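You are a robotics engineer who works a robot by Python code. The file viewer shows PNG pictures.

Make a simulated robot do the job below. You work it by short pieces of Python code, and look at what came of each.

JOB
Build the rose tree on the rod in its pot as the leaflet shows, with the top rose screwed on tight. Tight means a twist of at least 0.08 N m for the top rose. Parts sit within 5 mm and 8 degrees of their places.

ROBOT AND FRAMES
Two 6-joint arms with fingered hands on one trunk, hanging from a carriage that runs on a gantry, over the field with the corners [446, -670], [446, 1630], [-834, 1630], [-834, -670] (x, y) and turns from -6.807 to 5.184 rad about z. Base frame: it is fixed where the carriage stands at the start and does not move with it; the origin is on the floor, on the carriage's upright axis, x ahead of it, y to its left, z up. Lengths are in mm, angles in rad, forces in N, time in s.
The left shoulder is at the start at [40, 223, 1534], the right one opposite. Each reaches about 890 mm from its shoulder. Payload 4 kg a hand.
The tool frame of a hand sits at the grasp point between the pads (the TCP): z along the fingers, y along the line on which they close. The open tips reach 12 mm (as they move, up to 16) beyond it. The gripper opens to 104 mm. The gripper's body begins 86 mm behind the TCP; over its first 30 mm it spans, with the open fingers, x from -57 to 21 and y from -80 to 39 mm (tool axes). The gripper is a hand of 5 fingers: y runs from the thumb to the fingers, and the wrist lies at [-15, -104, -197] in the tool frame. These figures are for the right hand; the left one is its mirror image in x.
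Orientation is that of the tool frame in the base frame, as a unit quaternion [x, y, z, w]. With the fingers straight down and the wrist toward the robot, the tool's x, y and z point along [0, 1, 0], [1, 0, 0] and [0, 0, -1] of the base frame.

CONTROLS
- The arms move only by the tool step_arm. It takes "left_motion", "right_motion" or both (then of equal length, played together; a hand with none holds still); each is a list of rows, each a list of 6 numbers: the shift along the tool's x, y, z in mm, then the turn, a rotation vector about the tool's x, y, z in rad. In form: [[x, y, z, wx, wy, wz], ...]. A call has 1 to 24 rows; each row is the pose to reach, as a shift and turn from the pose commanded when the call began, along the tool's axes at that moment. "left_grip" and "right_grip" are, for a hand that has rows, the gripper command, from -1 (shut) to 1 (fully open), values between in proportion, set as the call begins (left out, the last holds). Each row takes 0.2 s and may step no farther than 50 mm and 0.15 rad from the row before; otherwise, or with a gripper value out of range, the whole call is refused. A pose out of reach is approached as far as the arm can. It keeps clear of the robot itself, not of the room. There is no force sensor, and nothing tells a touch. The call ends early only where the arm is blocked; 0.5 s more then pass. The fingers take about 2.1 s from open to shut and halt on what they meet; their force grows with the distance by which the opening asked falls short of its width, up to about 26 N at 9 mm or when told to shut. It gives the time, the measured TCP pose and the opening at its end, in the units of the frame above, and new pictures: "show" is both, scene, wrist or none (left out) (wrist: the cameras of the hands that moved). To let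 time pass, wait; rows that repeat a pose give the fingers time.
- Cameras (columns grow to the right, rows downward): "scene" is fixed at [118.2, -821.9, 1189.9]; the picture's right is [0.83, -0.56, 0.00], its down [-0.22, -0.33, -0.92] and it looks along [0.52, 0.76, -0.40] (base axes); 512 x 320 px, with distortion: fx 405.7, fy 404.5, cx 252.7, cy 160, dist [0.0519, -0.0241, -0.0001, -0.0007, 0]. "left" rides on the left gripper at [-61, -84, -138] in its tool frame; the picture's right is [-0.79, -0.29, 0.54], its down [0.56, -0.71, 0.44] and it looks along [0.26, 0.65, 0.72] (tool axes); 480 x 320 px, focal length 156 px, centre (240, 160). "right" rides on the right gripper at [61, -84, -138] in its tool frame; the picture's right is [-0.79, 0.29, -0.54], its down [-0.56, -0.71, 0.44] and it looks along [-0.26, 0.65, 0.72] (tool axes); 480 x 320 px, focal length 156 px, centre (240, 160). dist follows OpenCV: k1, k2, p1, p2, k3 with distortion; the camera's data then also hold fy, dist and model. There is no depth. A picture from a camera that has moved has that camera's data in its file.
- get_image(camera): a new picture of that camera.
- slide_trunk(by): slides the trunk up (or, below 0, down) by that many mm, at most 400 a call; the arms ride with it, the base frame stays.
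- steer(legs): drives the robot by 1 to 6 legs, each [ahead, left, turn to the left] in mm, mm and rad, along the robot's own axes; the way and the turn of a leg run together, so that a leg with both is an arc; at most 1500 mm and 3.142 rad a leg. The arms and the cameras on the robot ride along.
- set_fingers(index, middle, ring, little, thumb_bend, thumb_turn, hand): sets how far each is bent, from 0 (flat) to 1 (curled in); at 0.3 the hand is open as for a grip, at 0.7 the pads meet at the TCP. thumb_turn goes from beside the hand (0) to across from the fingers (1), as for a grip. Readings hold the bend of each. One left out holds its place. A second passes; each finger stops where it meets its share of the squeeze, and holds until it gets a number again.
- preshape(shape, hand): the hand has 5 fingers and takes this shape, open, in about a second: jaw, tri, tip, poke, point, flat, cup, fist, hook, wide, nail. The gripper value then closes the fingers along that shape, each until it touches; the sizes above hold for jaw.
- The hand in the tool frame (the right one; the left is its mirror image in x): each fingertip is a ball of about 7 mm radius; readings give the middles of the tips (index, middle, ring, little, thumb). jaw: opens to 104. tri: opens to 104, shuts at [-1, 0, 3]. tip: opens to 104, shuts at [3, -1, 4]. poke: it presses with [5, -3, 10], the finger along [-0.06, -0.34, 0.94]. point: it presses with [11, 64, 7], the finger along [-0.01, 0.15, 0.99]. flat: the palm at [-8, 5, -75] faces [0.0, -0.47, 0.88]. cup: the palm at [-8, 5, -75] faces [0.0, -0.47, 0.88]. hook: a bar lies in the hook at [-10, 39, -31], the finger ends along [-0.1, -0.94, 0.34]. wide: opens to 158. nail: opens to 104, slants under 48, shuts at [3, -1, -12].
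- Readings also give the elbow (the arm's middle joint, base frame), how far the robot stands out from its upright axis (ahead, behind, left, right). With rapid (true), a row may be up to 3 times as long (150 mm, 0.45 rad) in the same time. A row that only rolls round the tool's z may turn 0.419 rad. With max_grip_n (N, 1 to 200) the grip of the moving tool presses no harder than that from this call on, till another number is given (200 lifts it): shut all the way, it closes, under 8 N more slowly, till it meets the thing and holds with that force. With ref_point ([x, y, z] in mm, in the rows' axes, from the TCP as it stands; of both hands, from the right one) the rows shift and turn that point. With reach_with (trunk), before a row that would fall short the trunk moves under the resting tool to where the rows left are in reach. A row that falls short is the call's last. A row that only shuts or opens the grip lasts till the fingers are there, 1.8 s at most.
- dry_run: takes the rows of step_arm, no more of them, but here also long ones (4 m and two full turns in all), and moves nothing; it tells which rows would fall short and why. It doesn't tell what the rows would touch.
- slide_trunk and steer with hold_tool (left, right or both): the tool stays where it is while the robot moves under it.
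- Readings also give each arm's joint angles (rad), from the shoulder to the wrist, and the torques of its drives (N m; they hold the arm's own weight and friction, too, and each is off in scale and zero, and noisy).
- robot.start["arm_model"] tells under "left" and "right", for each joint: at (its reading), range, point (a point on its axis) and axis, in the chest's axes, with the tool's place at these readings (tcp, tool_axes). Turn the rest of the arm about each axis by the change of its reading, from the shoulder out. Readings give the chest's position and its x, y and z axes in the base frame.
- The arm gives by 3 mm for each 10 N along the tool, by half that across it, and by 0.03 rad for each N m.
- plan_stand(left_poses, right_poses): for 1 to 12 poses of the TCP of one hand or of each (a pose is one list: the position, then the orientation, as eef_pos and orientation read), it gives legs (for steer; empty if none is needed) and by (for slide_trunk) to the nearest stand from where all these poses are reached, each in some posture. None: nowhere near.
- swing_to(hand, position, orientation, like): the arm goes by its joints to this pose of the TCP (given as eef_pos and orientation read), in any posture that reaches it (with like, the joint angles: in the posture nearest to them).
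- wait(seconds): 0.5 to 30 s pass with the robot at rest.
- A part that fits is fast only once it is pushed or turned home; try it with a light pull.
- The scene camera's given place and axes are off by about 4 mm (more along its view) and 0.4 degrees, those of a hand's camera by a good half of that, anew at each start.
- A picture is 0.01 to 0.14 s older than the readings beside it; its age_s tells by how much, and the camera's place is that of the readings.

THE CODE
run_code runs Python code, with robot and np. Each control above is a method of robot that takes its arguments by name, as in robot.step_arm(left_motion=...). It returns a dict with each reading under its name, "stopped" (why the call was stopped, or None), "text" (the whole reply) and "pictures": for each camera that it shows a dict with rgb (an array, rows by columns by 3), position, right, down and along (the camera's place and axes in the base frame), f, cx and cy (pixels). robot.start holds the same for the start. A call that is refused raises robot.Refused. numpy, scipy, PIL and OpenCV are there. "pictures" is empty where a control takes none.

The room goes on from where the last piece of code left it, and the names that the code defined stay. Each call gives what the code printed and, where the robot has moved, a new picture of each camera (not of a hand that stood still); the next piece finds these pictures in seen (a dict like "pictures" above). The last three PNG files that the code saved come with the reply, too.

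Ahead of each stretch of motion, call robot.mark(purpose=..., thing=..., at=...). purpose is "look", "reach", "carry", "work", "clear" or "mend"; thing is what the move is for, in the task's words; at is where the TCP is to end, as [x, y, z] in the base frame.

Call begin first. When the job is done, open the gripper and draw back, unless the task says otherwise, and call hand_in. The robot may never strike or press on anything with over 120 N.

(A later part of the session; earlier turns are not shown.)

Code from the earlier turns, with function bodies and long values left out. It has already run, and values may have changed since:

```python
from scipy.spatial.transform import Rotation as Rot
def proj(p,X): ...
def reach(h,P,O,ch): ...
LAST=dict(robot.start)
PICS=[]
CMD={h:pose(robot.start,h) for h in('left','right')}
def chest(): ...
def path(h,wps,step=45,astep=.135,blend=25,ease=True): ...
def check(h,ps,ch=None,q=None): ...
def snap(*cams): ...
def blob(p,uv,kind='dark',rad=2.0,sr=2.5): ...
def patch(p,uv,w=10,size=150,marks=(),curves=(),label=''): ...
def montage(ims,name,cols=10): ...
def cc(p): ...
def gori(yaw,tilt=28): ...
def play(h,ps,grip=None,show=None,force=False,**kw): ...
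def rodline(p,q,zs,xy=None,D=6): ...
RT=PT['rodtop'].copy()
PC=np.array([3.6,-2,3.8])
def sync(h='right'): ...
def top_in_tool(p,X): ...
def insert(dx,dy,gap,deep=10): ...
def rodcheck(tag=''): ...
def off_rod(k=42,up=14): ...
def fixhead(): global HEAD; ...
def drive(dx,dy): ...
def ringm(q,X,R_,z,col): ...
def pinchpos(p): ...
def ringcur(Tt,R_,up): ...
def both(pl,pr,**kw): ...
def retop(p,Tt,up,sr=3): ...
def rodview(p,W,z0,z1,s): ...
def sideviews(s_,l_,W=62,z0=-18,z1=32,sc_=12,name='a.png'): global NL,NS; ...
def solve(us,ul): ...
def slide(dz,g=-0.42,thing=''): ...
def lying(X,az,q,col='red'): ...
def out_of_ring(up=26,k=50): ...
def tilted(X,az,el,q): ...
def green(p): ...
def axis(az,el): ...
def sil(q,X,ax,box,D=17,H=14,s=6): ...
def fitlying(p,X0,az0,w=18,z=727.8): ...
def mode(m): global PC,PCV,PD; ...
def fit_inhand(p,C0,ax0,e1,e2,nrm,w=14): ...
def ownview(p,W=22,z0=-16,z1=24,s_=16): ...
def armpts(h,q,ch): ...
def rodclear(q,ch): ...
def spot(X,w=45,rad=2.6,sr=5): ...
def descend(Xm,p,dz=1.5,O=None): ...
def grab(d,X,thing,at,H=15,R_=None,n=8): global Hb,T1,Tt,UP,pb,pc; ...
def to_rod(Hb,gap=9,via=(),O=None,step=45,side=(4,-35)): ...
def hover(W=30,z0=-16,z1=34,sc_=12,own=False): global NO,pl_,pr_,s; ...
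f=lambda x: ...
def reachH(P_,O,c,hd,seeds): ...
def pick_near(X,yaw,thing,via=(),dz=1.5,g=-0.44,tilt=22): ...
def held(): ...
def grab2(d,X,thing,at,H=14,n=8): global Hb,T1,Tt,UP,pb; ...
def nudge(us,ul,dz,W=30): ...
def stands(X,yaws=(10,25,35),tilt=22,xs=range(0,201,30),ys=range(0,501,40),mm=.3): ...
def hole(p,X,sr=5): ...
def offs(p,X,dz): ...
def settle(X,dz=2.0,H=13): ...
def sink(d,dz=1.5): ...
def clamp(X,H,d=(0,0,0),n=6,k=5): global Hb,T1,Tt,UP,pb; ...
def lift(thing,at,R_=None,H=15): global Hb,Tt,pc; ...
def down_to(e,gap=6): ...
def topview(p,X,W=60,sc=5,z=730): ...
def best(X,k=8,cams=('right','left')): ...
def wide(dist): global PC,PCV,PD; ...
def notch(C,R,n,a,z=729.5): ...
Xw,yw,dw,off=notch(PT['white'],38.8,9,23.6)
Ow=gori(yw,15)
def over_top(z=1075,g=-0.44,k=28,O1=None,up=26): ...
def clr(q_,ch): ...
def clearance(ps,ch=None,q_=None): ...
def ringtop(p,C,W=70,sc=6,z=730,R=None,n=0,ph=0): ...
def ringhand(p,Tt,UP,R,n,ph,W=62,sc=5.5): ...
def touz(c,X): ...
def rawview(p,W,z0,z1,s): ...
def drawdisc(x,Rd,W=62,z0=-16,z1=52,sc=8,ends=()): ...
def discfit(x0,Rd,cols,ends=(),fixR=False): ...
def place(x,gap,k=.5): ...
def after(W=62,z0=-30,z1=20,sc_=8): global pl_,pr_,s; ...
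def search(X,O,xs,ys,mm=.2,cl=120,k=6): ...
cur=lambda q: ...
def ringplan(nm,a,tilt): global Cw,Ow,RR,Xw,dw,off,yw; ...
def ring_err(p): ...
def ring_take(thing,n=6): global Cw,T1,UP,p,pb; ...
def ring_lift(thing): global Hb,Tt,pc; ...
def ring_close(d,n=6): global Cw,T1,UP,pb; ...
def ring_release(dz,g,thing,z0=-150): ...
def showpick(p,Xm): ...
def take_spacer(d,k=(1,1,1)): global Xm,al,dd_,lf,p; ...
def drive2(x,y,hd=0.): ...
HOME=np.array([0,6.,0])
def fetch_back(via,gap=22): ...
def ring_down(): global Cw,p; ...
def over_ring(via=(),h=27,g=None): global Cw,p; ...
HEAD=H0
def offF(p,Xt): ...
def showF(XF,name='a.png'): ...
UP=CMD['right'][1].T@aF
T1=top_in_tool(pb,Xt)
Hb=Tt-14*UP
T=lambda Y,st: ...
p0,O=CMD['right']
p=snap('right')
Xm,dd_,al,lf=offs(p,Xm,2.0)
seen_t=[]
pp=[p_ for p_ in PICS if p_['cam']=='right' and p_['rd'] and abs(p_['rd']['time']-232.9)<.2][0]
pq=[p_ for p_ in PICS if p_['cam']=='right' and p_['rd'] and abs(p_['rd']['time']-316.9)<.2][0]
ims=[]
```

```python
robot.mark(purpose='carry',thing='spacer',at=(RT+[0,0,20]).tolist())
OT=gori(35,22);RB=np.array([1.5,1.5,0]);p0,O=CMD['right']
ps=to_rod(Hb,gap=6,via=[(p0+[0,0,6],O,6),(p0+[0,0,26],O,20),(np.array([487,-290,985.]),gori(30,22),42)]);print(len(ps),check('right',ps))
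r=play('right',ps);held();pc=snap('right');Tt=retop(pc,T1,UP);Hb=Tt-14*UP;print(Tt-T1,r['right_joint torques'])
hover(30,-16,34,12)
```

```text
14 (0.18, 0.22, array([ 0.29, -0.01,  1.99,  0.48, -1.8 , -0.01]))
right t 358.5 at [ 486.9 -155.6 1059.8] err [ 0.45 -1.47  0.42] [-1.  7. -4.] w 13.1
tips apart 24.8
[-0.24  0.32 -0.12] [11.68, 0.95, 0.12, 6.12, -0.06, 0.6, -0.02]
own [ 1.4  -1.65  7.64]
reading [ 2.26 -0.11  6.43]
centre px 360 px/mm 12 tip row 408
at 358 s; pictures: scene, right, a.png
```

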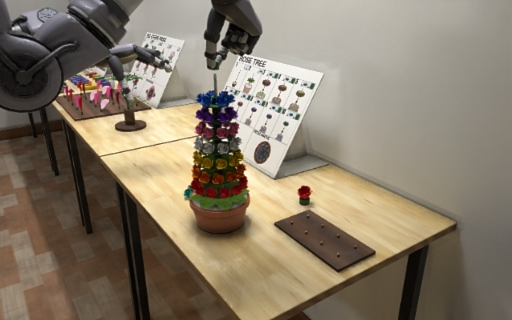

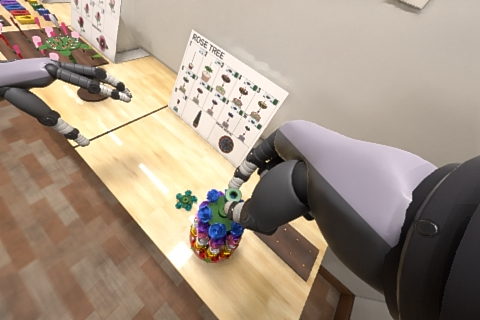

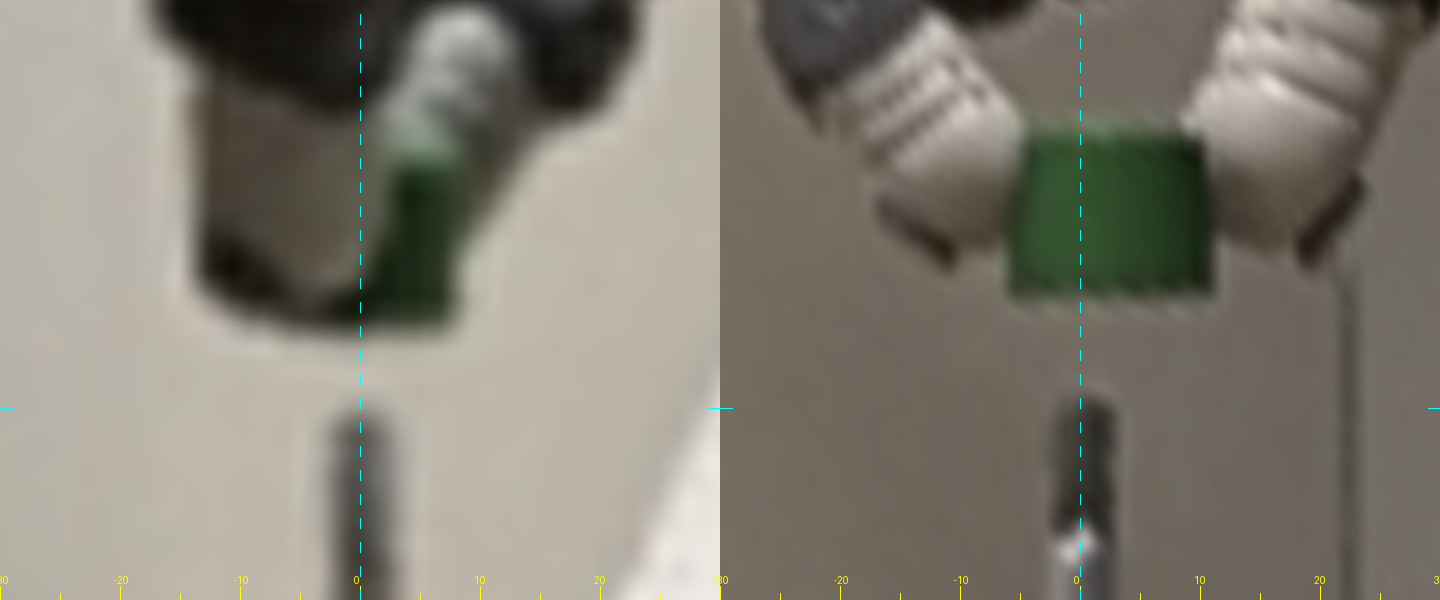

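```python
nudge(-.55,2.3,4.3)
```

```text
[-1.61 -1.79]
right t 359.2 at [ 488.4 -154.6 1055.3] err [ 0.34 -2.26  0.22] [-1.  7. -4.] w 13.1
own [4.17 0.71 2.57]
reading [3.76 0.89 1.93]
centre px 360 px/mm 12 tip row 408
at 359 s; pictures: scene, right, a.png
```

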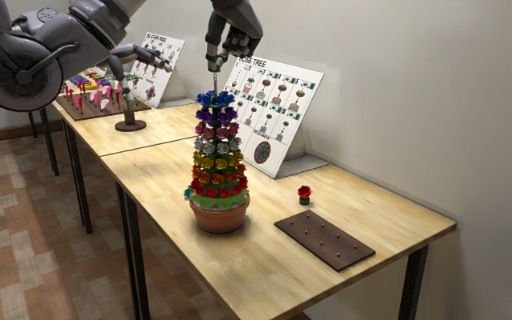

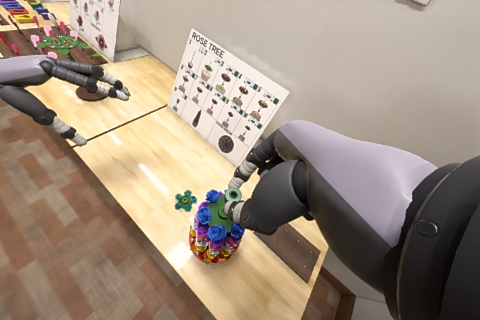

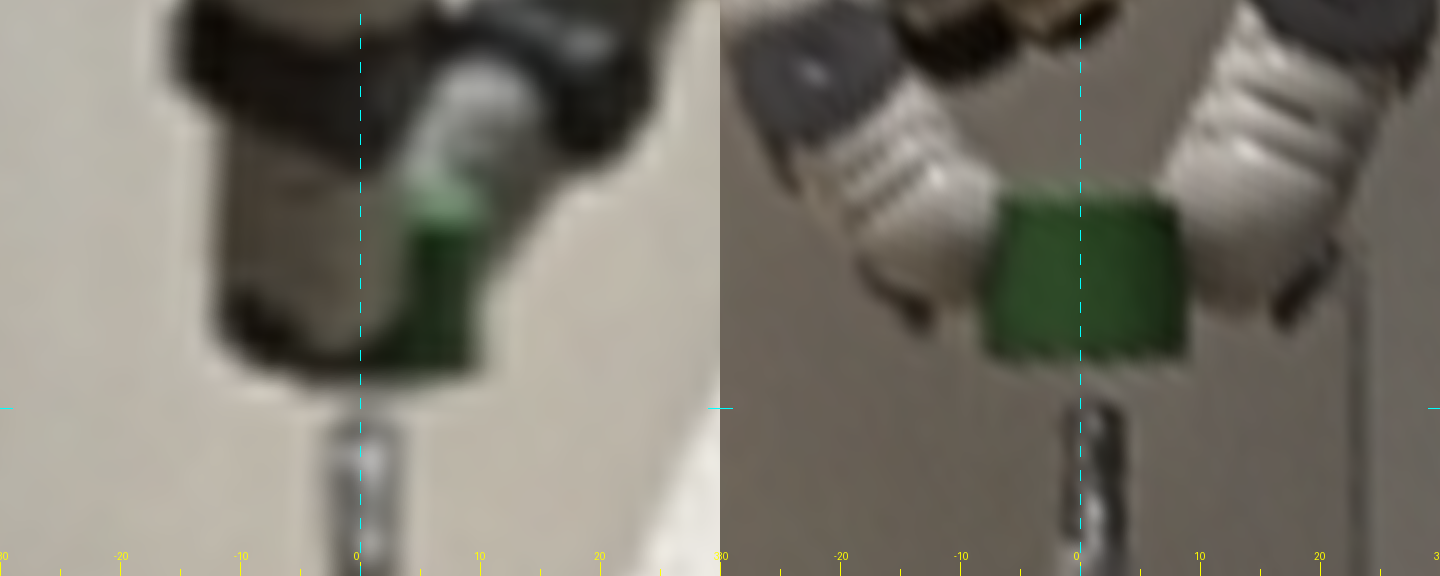

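```python
e=solve(1.0,-.65);print(e)
p0,O=CMD['right'];r=play('right',[(p0+[-e[0],-e[1],-z],O) for z in(0,2,5,9,14)]);print(r['right_joint torques']);after(30,-24,20,12)
```

```text
[ 0.96 -0.33]
right t 360.5 at [ 486.9 -153.8 1043.3] err [-0.2  -1.79  2.22] [-1.  7. -4.] w 13.1
[11.26, 0.17, 0.03, 6.18, -0.1, 0.38, -0.03]
centre px 360 px/mm 12 tip row 240
at 361 s; pictures: scene, right, a.png, b.png
```

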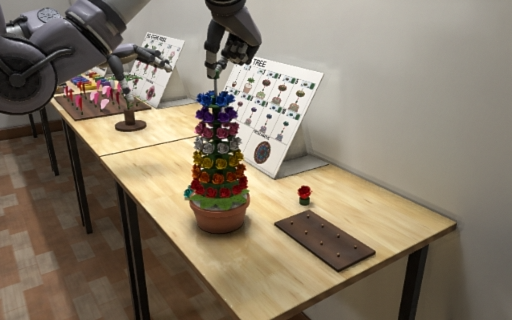

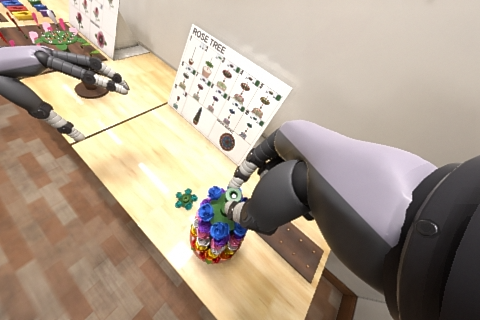

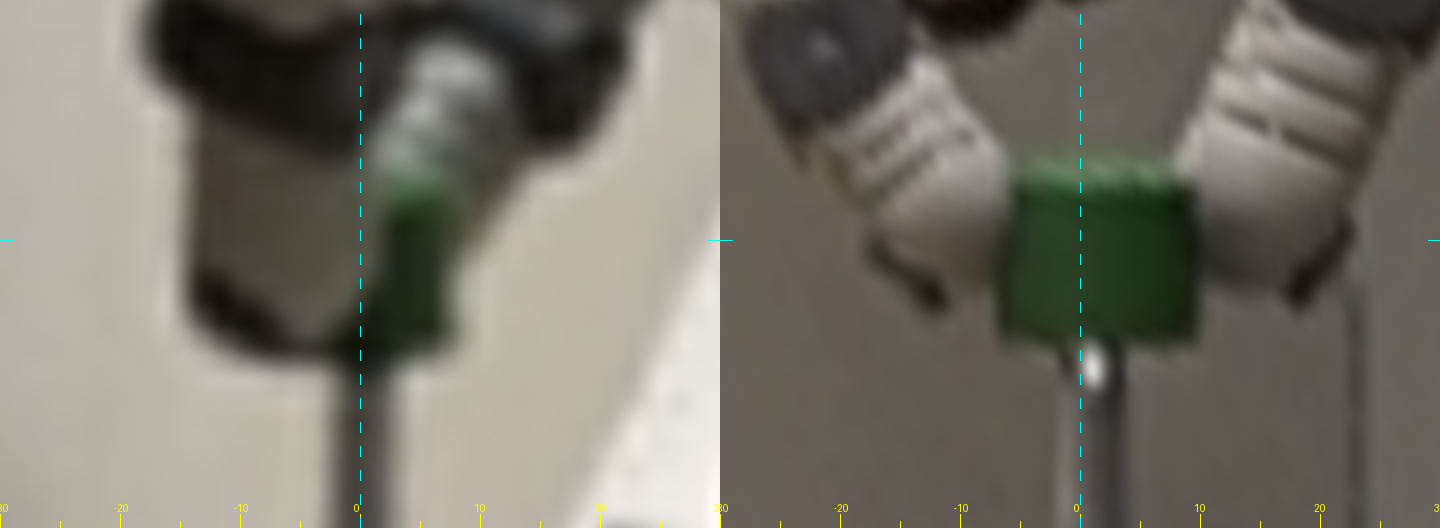

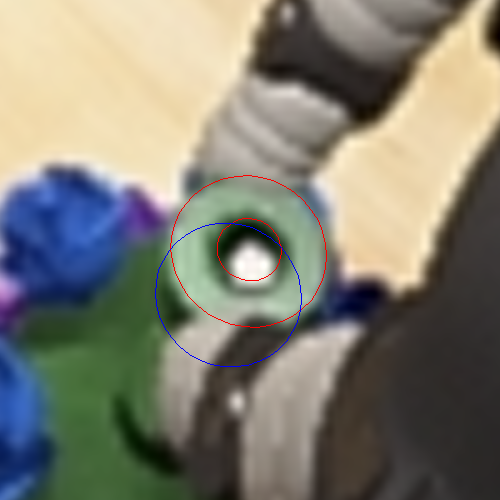

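```python
robot.mark(purpose='carry',thing='spacer',at=(CMD['right'][0]-[0,0,28]).tolist())
slide(28,g=-0.52,thing='spacer')
g=ringplan('teal',-74.7,3)
Ot=gori(35,15);H0=HEAD;HEAD=0
for ch in(np.array([10,285,1409.]),np.array([10,310,1409.])):
    p0=np.array([500,-184,1072.])+[ch[0],ch[1],0]
    q0=reach('right',p0,Ot,ch)[1];old=CMD['right'];CMD['right']=(p0,Ot)
    ps=path('right',[(Xw+[2,32,100]-Ow@PC,Ow,45),(Xw+[0,0,62]-Ow@PC,Ow,45),(Xw+[0,0,27]-Ow@PC,Ow,28),(Xw-Ow@PC,Ow,28)]);CMD['right']=old;clearance(ps[::2]+ps[-1:],ch,q0);print()
HEAD=H0
```

```text
right t 361.5 at [ 486.3 -152.8 1013.7] err [-0.8  -0.79  0.62] [-1.  7. -4.] w 13.1
moved [ -0.6   1.  -29.6] [11.0, 0.18, 0.08, 6.93, -0.26, 0.53, -0.02]
right t 363.1 at [ 486.3 -152.8 1014.2] err [-0.8  -0.79  1.12] [-1.  7. -4.] w 26.9
rod [2.45, -0.4] [2.45, 1.1]
[489.59 -23.81 729.5 ] -56.699999999999996 54.98061237276289
[ 508.   93. 1053.] 0.28 [383, 260] [168.0, 59.0, 1084.0]
[ 505.   78. 1015.] 0.27 [421, 249] [136.0, 81.0, 1075.0]
[501.  62. 977.] 0.15 [453, 242] [111.0, 102.0, 1071.0]
[498.  47. 938.] 0.06 [474, 241] [95.0, 118.0, 1071.0]
[495.  31. 900.] 0.02 [482, 242] [91.0, 124.0, 1072.0]
[491.  16. 862.] 0.02 [475, 246] [99.0, 124.0, 1073.0]
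[488.  -9. 817.] 0.11 [452, 237] [115.0, 108.0, 1073.0]
[487. -28. 760.] 0.23 [428, 219] [132.0, 88.0, 1074.0]
[487. -28. 733.] 0.25 [414, 219] [146.0, 84.0, 1078.0]

[ 508.  116. 1053.] 0.28 [396, 275] [168.0, 82.0, 1084.0]
[ 505.   97. 1015.] 0.31 [430, 262] [135.0, 98.0, 1074.0]
[501.  77. 977.] 0.22 [460, 254] [111.0, 114.0, 1070.0]
[498.  58. 938.] 0.15 [479, 250] [95.0, 127.0, 1069.0]
[495.  38. 900.] 0.12 [486, 249] [91.0, 132.0, 1069.0]
[491.  19. 862.] 0.13 [479, 249] [99.0, 131.0, 1070.0]
[488.  -9. 817.] 0.22 [456, 237] [116.0, 115.0, 1071.0]
[487. -28. 760.] 0.32 [432, 219] [133.0, 97.0, 1074.0]
[487. -28. 733.] 0.33 [419, 219] [147.0, 95.0, 1078.0]
at 363 s; pictures: scene, right, a.png
```

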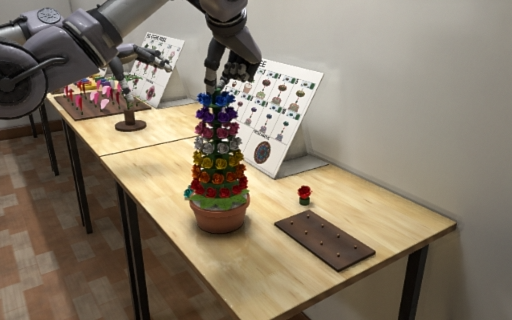

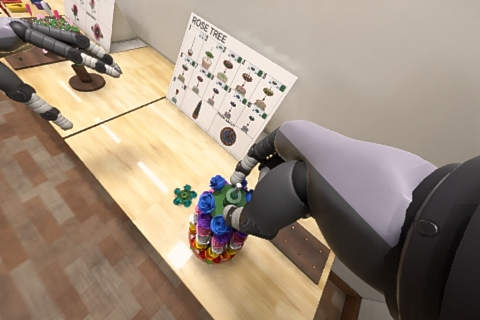

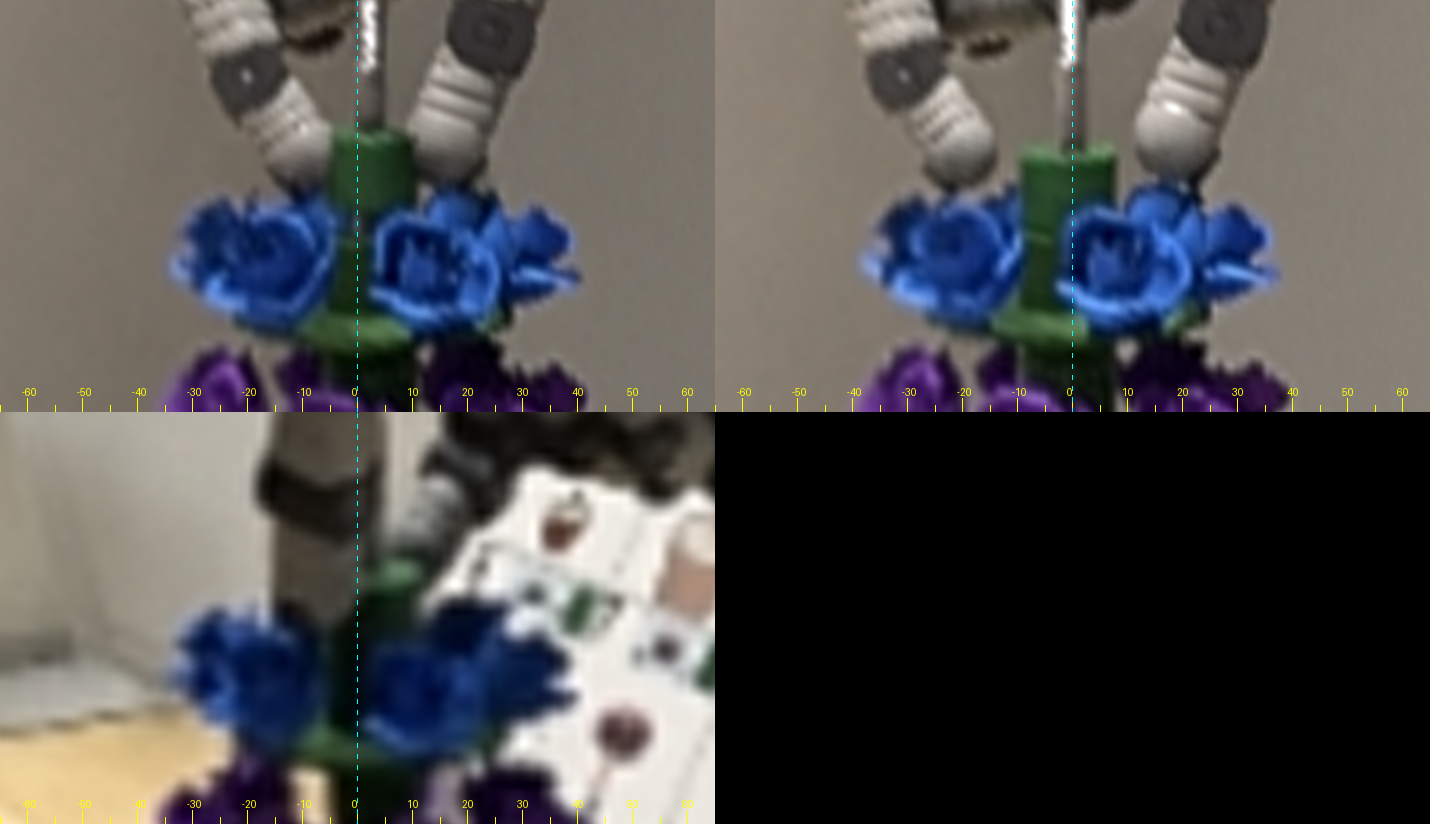

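```python
robot.mark(purpose='reach',thing='teal ring',at=Xw.tolist())
sync();p0,O=CMD['right']
play('right',path('right',[(p0+[0,0,24],O,24),(p0+[6,-8,56],Ot,36)]))
drive2(10,322)
over_ring(via=[(Xw+[2,32,100]-Ow@PC,Ow,45)],g=g)
l_=snap('left');s=snap('scene');montage([patch(l_,proj(cc(l_),Xw+[0,-30,50])[0],50,600),patch(s,proj(cc(s),Xw+[0,-30,60])[0],60,600)],'b.png')
```

```text
right t 364.2 at [ 493.4 -159.2 1068. ] err [ 1.1  1.6 -2.2] [ 1. 12. -1.] w 23.2
steer 366.6 [10.9, 326.0, 1408.7] 0.0052 [509.0, 152.6, 1069.1]
(0.17, 0.17)
right t 370.1 at [478.2 -26.2 763. ] err [-8.52  1.52  2.91] [ 1.  8. -2.] w 55.9
[9.3, 1.0, 0.1, 6.71, -1.13, -0.01, 0.0] [10.8, 326.3, 1408.7]
[495.69 -19.25 734.55] [481.54 -25.4  758.5 ]
at 370 s; pictures: scene, right, left, a.png, b.png
```

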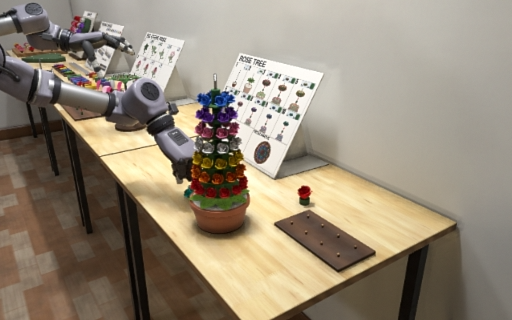

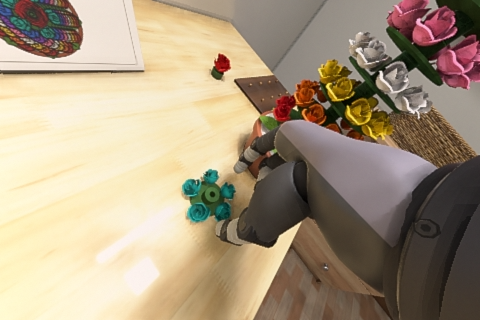

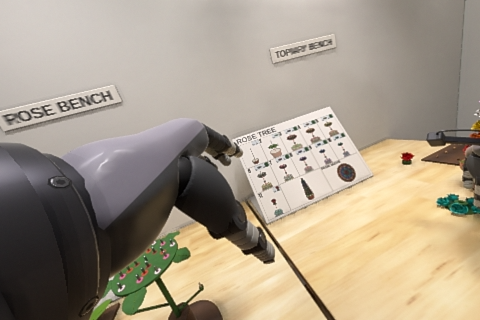

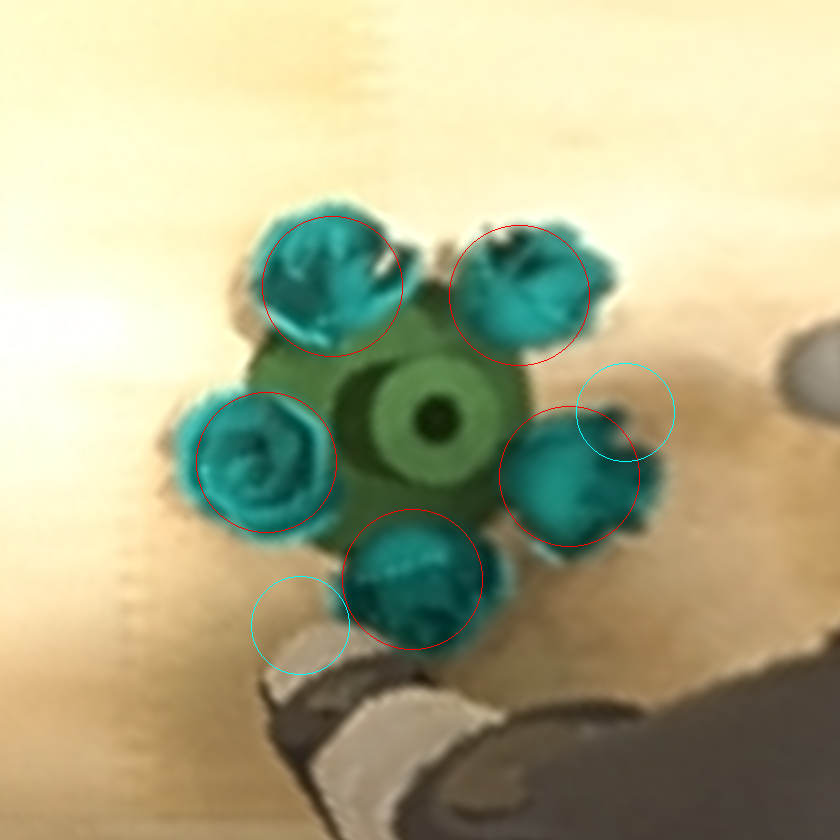

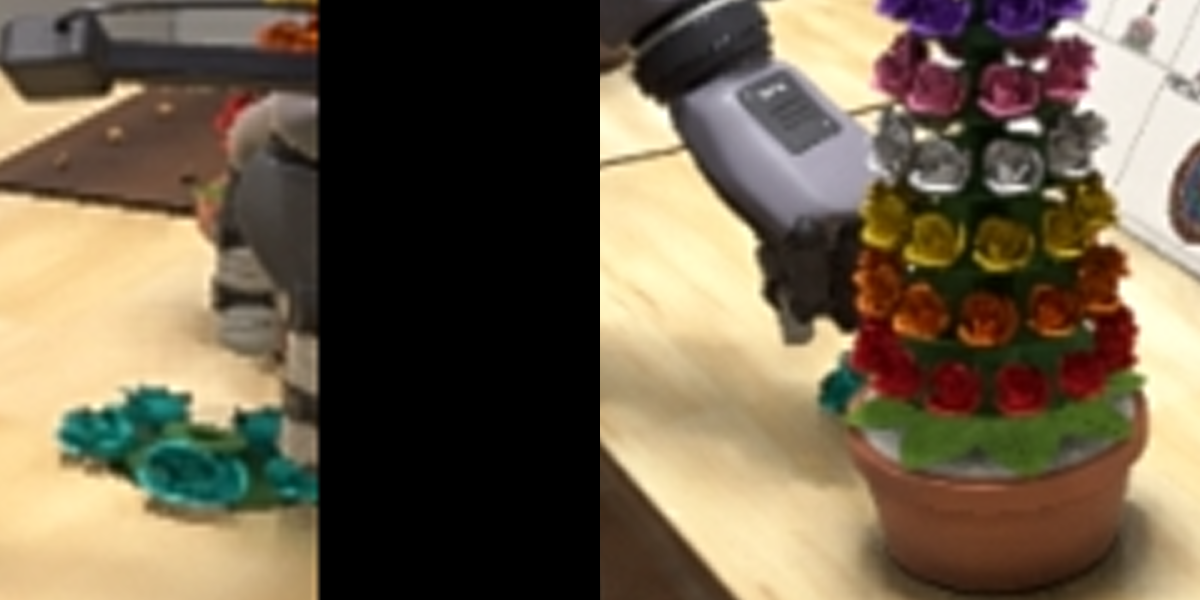

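```python
d,ok=ring_down()
if ok: ring_close(d*.8)
```

```text
right t 371.3 at [485.8 -23.9 730.9] err [-6.95  1.57 -0.48] [ 1.  8. -2.] w 56.0
[9.77, 1.47, 0.22, 5.05, -0.88, 0.05, 0.04]
ring moved [0.77 0.82 0.  ] left to go [-1.76 -0.2   1.04]
right t 372.8 at [484.3 -24.6 732.7] err [-7.04  1.03  0.49] [ 2. 13. -1.] w 38.8
[ 8.6 24.9  4.5] [ -0.9 -27.1   2.6] apart 52.9 expected 55.0 [10.46, 1.41, 0.12, 5.82, -1.03, -0.04, 0.01]
ring moved [-0.22 -5.1   0.  ] [487.34 -24.15 731.  ]
[10.89  2.37 -0.09]
at 373 s; pictures: scene, right, b.png, a.png
```

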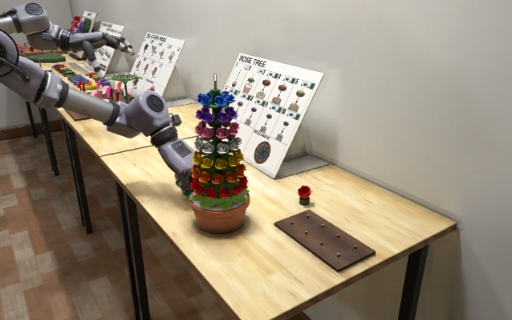

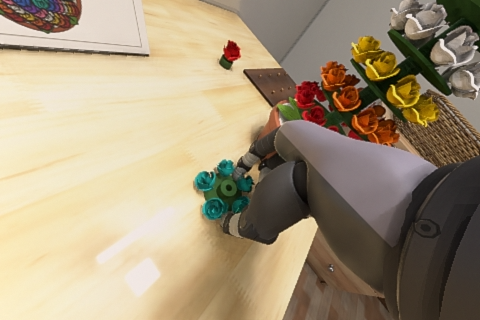

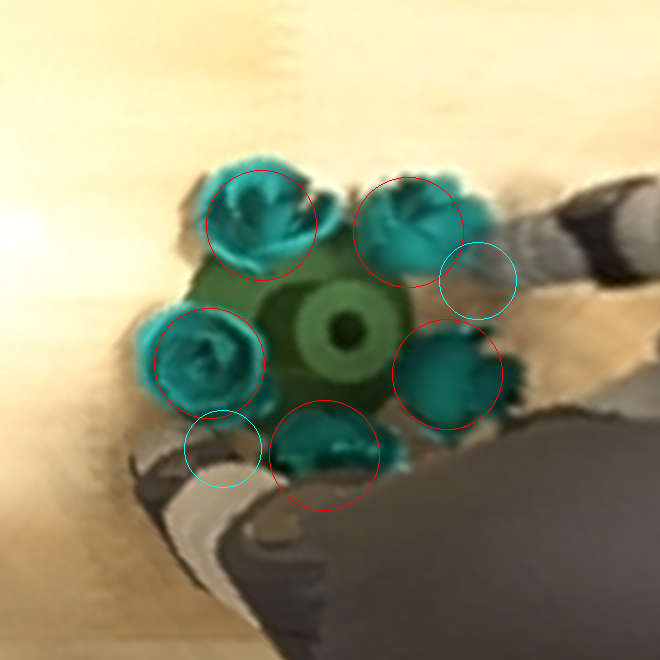

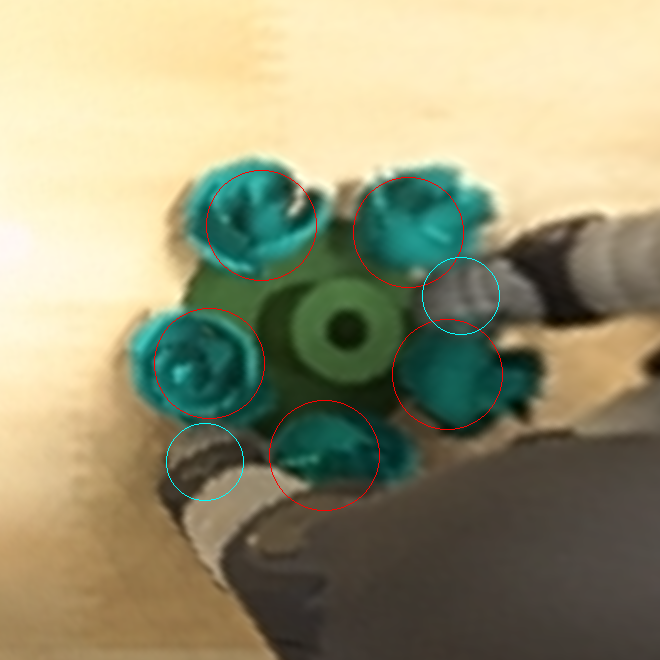

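```python
ring_lift('teal ring')
```

```text
right t 373.9 at [485.7 -24.4 758.3] err [-5.64  1.23  0.09] [ 2. 13. -1.] w 36.7
tips apart 51.1
[10.92  1.92 -0.09] [ 0.03 -0.45  0.  ]
at 374 s; pictures: scene, right, a.png
```

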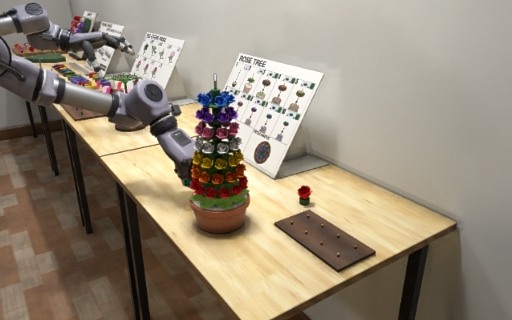

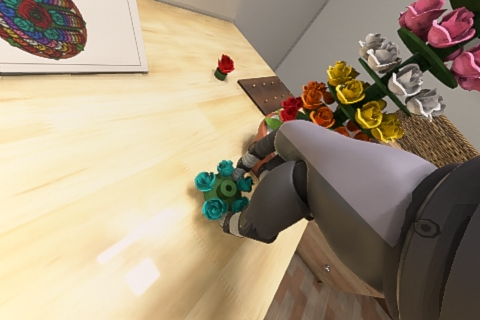

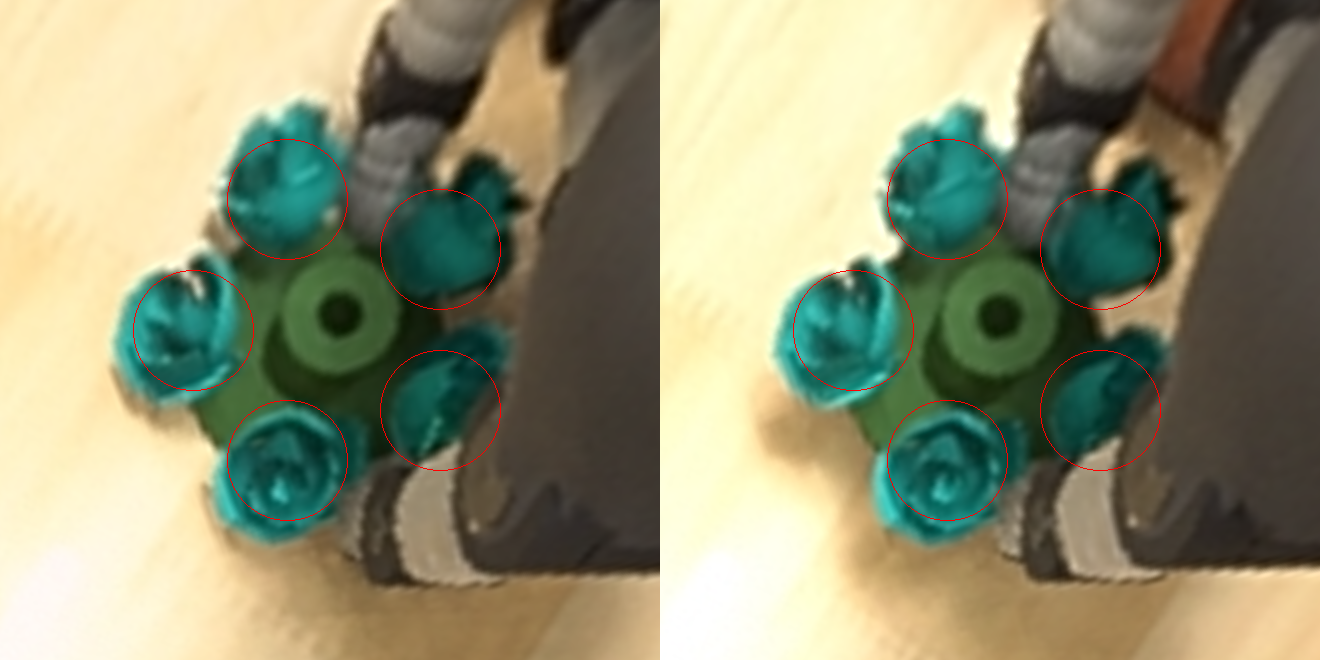

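```python
OT=gori(50,4);RB=np.array([2.,3.,0]);p0,O=CMD['right']
via=[(p0+[0,12,35],O,28),(p0+[0,45,85],O,40),(p0+[0,110,200],gori(0,4),45)]
ch=chest();Rz=Rot.from_euler('z',HEAD).as_matrix();tg=Rz@(RT+RB+[0,0,22]-OT@Hb-HOME)+np.r_[ch[:2],0]
ps=path('right',via+[(tg,Rz@OT,42)]);print(len(ps),check('right',ps)[:2],tg)
e=fetch_back(via)
pc=snap('right');Tt=retop(pc,T1,UP);Hb=Tt-15*UP;print(Tt-T1)
hover(50,-16,48,9)
```

```text
17 (0.1, 0.17) [ 503.19  163.41 1074.66]
right t 377.7 at [ 500.9  163.3 1075.1] err [-2.29 -0.11  0.44] [-1.  7.  2.] w 36.8
tips apart 51.1
steer 380.1 [-1.6, 1.3, 1408.9] -0.0031 [489.5, -167.1, 1075.5]
tips apart 51.1
hole - tip [-0.8  -4.74 22.44]
[0.24 0.07 0.01]
own [-1.31 -4.51 21.94]
reading [ 0.21 -3.97 22.94]
centre px 450 px/mm 9 tip row 432
at 380 s; pictures: scene, right, left, a.png
```

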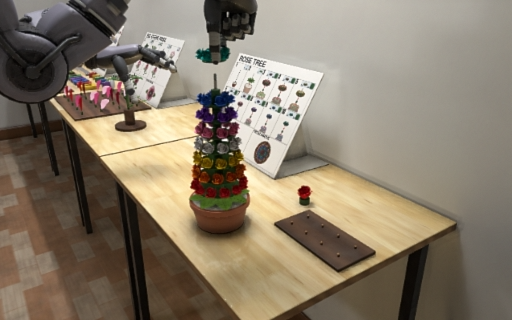

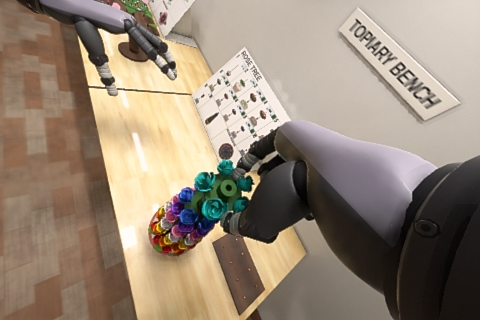

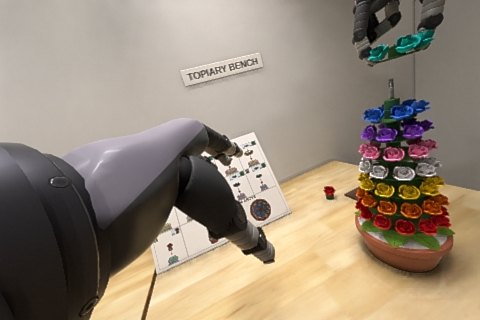

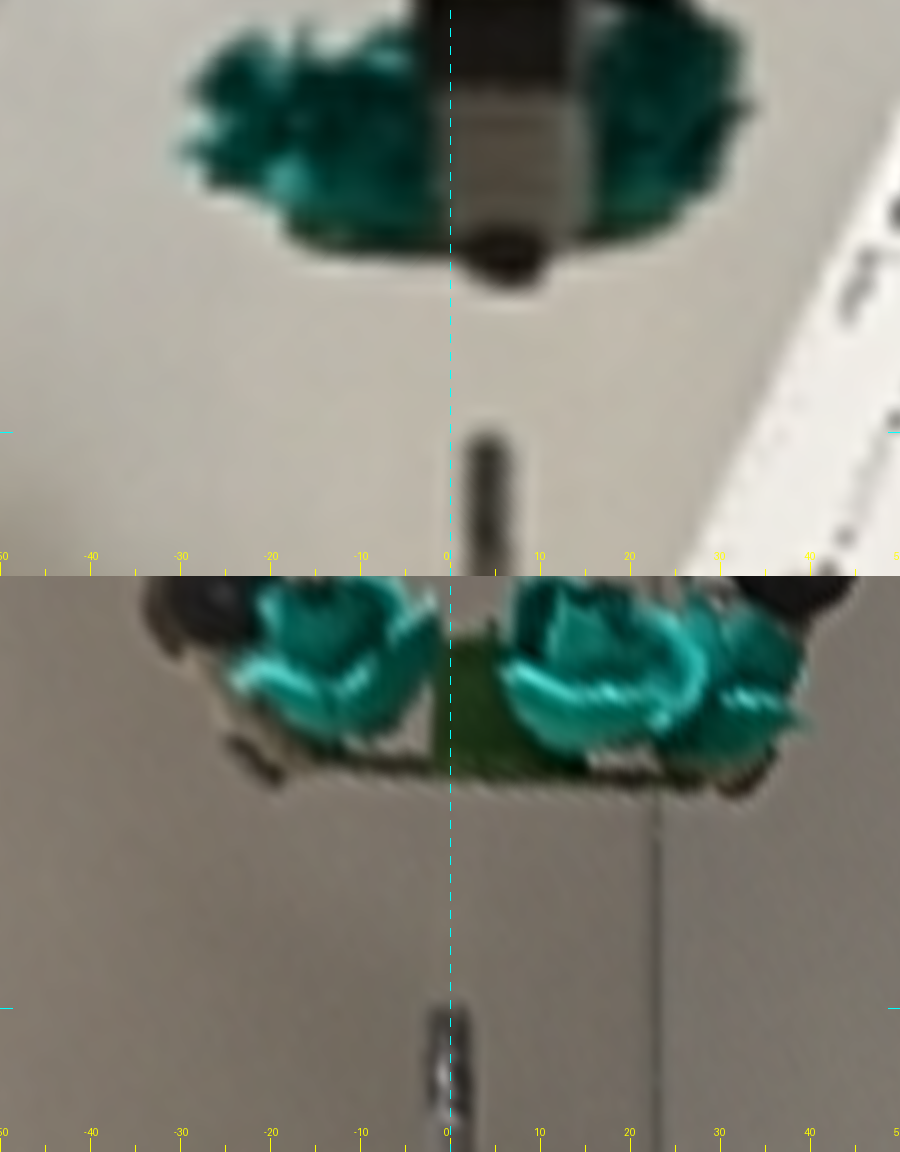

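```python
REG={}
def reg(p,zs=(1023,1027,1031,1034)):
    q=cc(p)
    if FREEZE and p['cam'] in REG: c=REG[p['cam']]
    else: c=np.median([x[2] for x in rodline(p,q,zs,D=5.5)]);REG[p['cam']]=c
    a,b=proj(q,np.array([RT,RT+[0,0,5]]));t=(b-a)/np.linalg.norm(b-a);n=np.array([-t[1],t[0]])
    q['cx']=q['cx']+c*n[0];q['cy']=q['cy']+c*n[1];return q
FREEZE=False
x=discfit(np.array([-4.5,-6,25.5,-.04,-.01]),21.6,[list(range(-20,-3,2))+list(range(9,20,2)),list(range(-13,27,2))],[(1,1,28.2),(0,1,21.3),(0,-1,-22.8)]);print(REG)
```

```text
centre [-5.7  -9.33 25.33] tilt deg [-3.47 -0.78] R 21.9 sd [0.67 0.84 0.12 0.01 0.01 0.33] rms 1.71
{'scene': np.float64(0.1999999999999904), 'left': np.float64(0.6249999999999889)}
at 380 s; pictures: a.png
```

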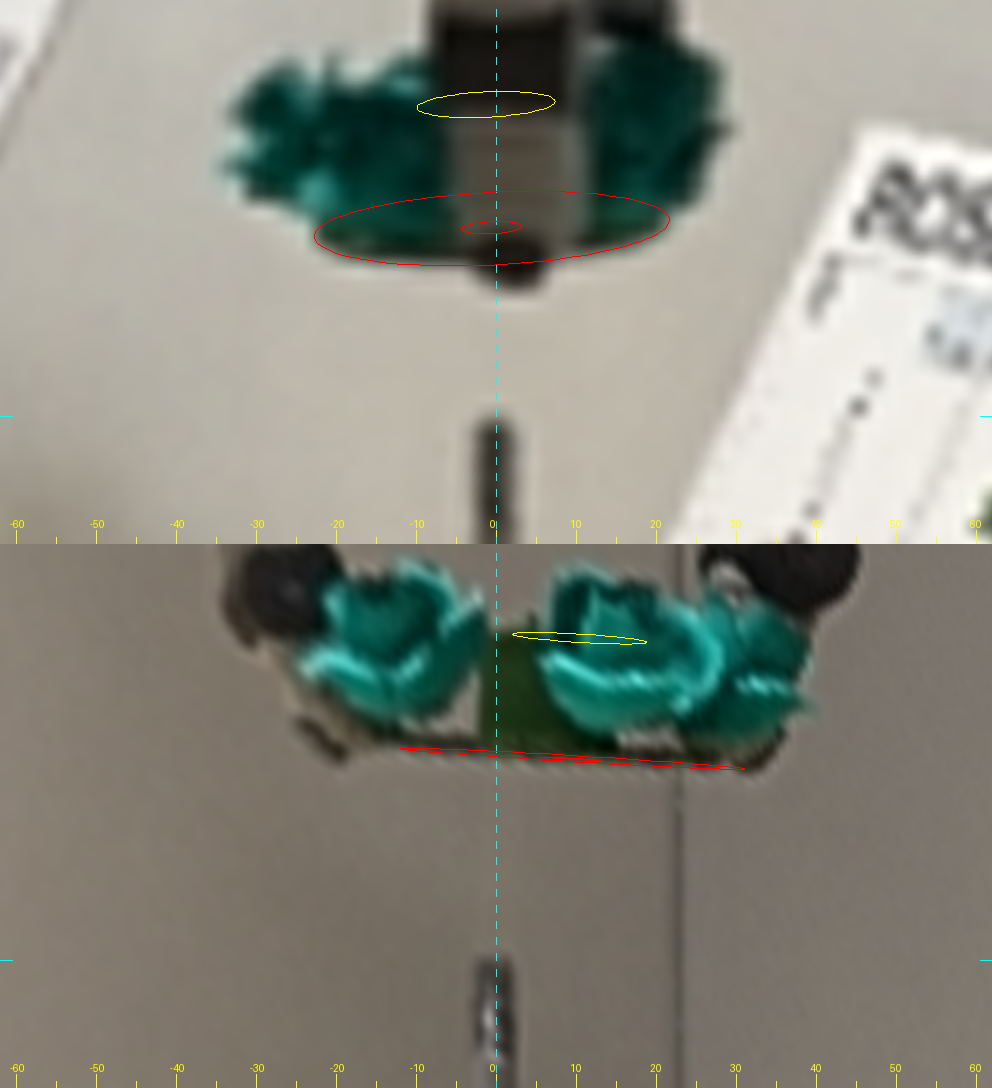

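```python
e=solve(-.6,6.9);print(e);x=np.r_[e,25.3,np.radians([-3.3,-.7])]
place(x,6,k=.9);hover(42,-16,36,12);print(LAST['right_joint torques'],REG)
```

```text
[-4.19 -6.39]
right t 381.6 at [ 492.6 -160.3 1055.4] err [-1.82  0.25 -0.59] [8. 9. 0.] w 36.8
own [1.79 1.48 3.91]
reading [2.58 2.73 3.09]
centre px 504 px/mm 12 tip row 432
[12.35, -1.7, 0.02, 6.12, -0.2, 0.43, -0.01] {'scene': np.float64(0.32499999999998996), 'left': np.float64(0.24999999999999023)}
at 382 s; pictures: scene, right, a.png
```

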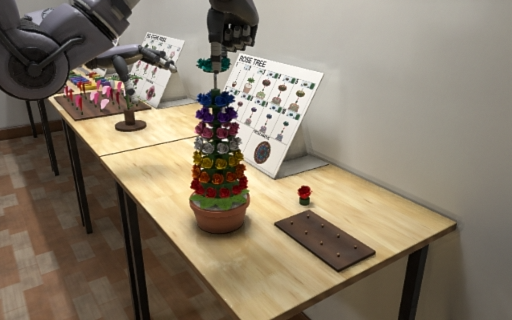

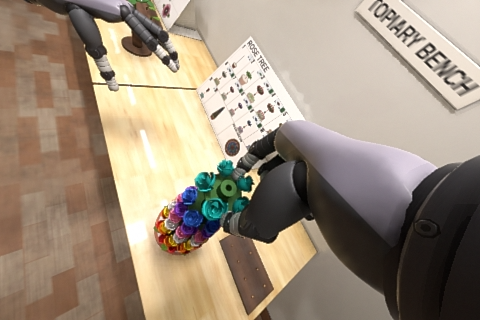

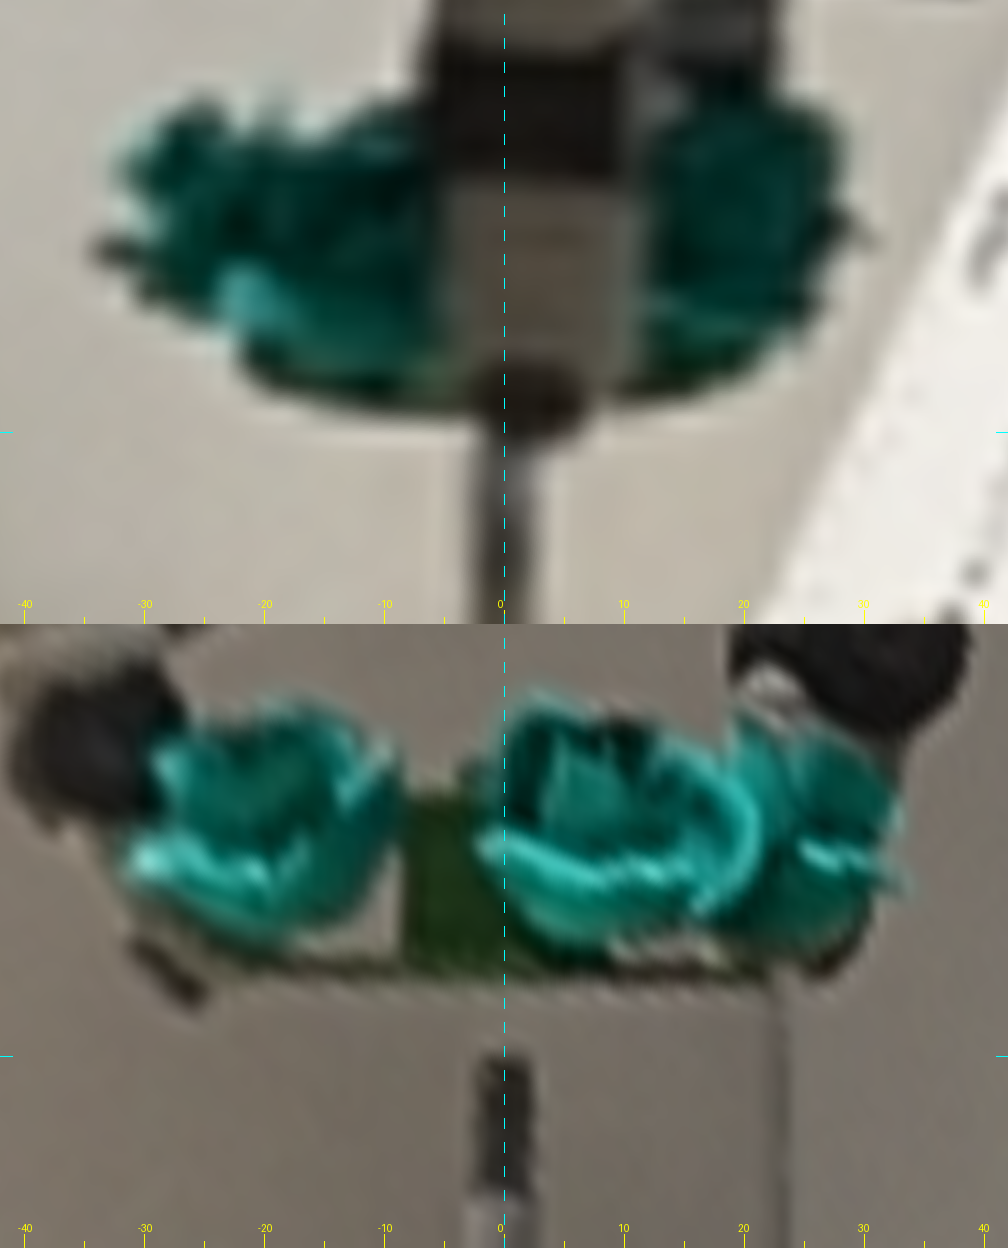

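```python
FREEZE=True
e=solve(-.15,0);insert(-e[0],-e[1],6,deep=14);after(42,-36,16,11)
```

```text
right t 382.9 at [ 492.3 -159.7 1036. ] err [-2.21  1.    0.01] [ 6. 10.  0.] w 36.9
[12.16, -1.27, 0.15, 6.38, -0.07, 0.46, 0.01]
centre px 462 px/mm 11 tip row 176
at 383 s; pictures: scene, right, a.png, b.png
```

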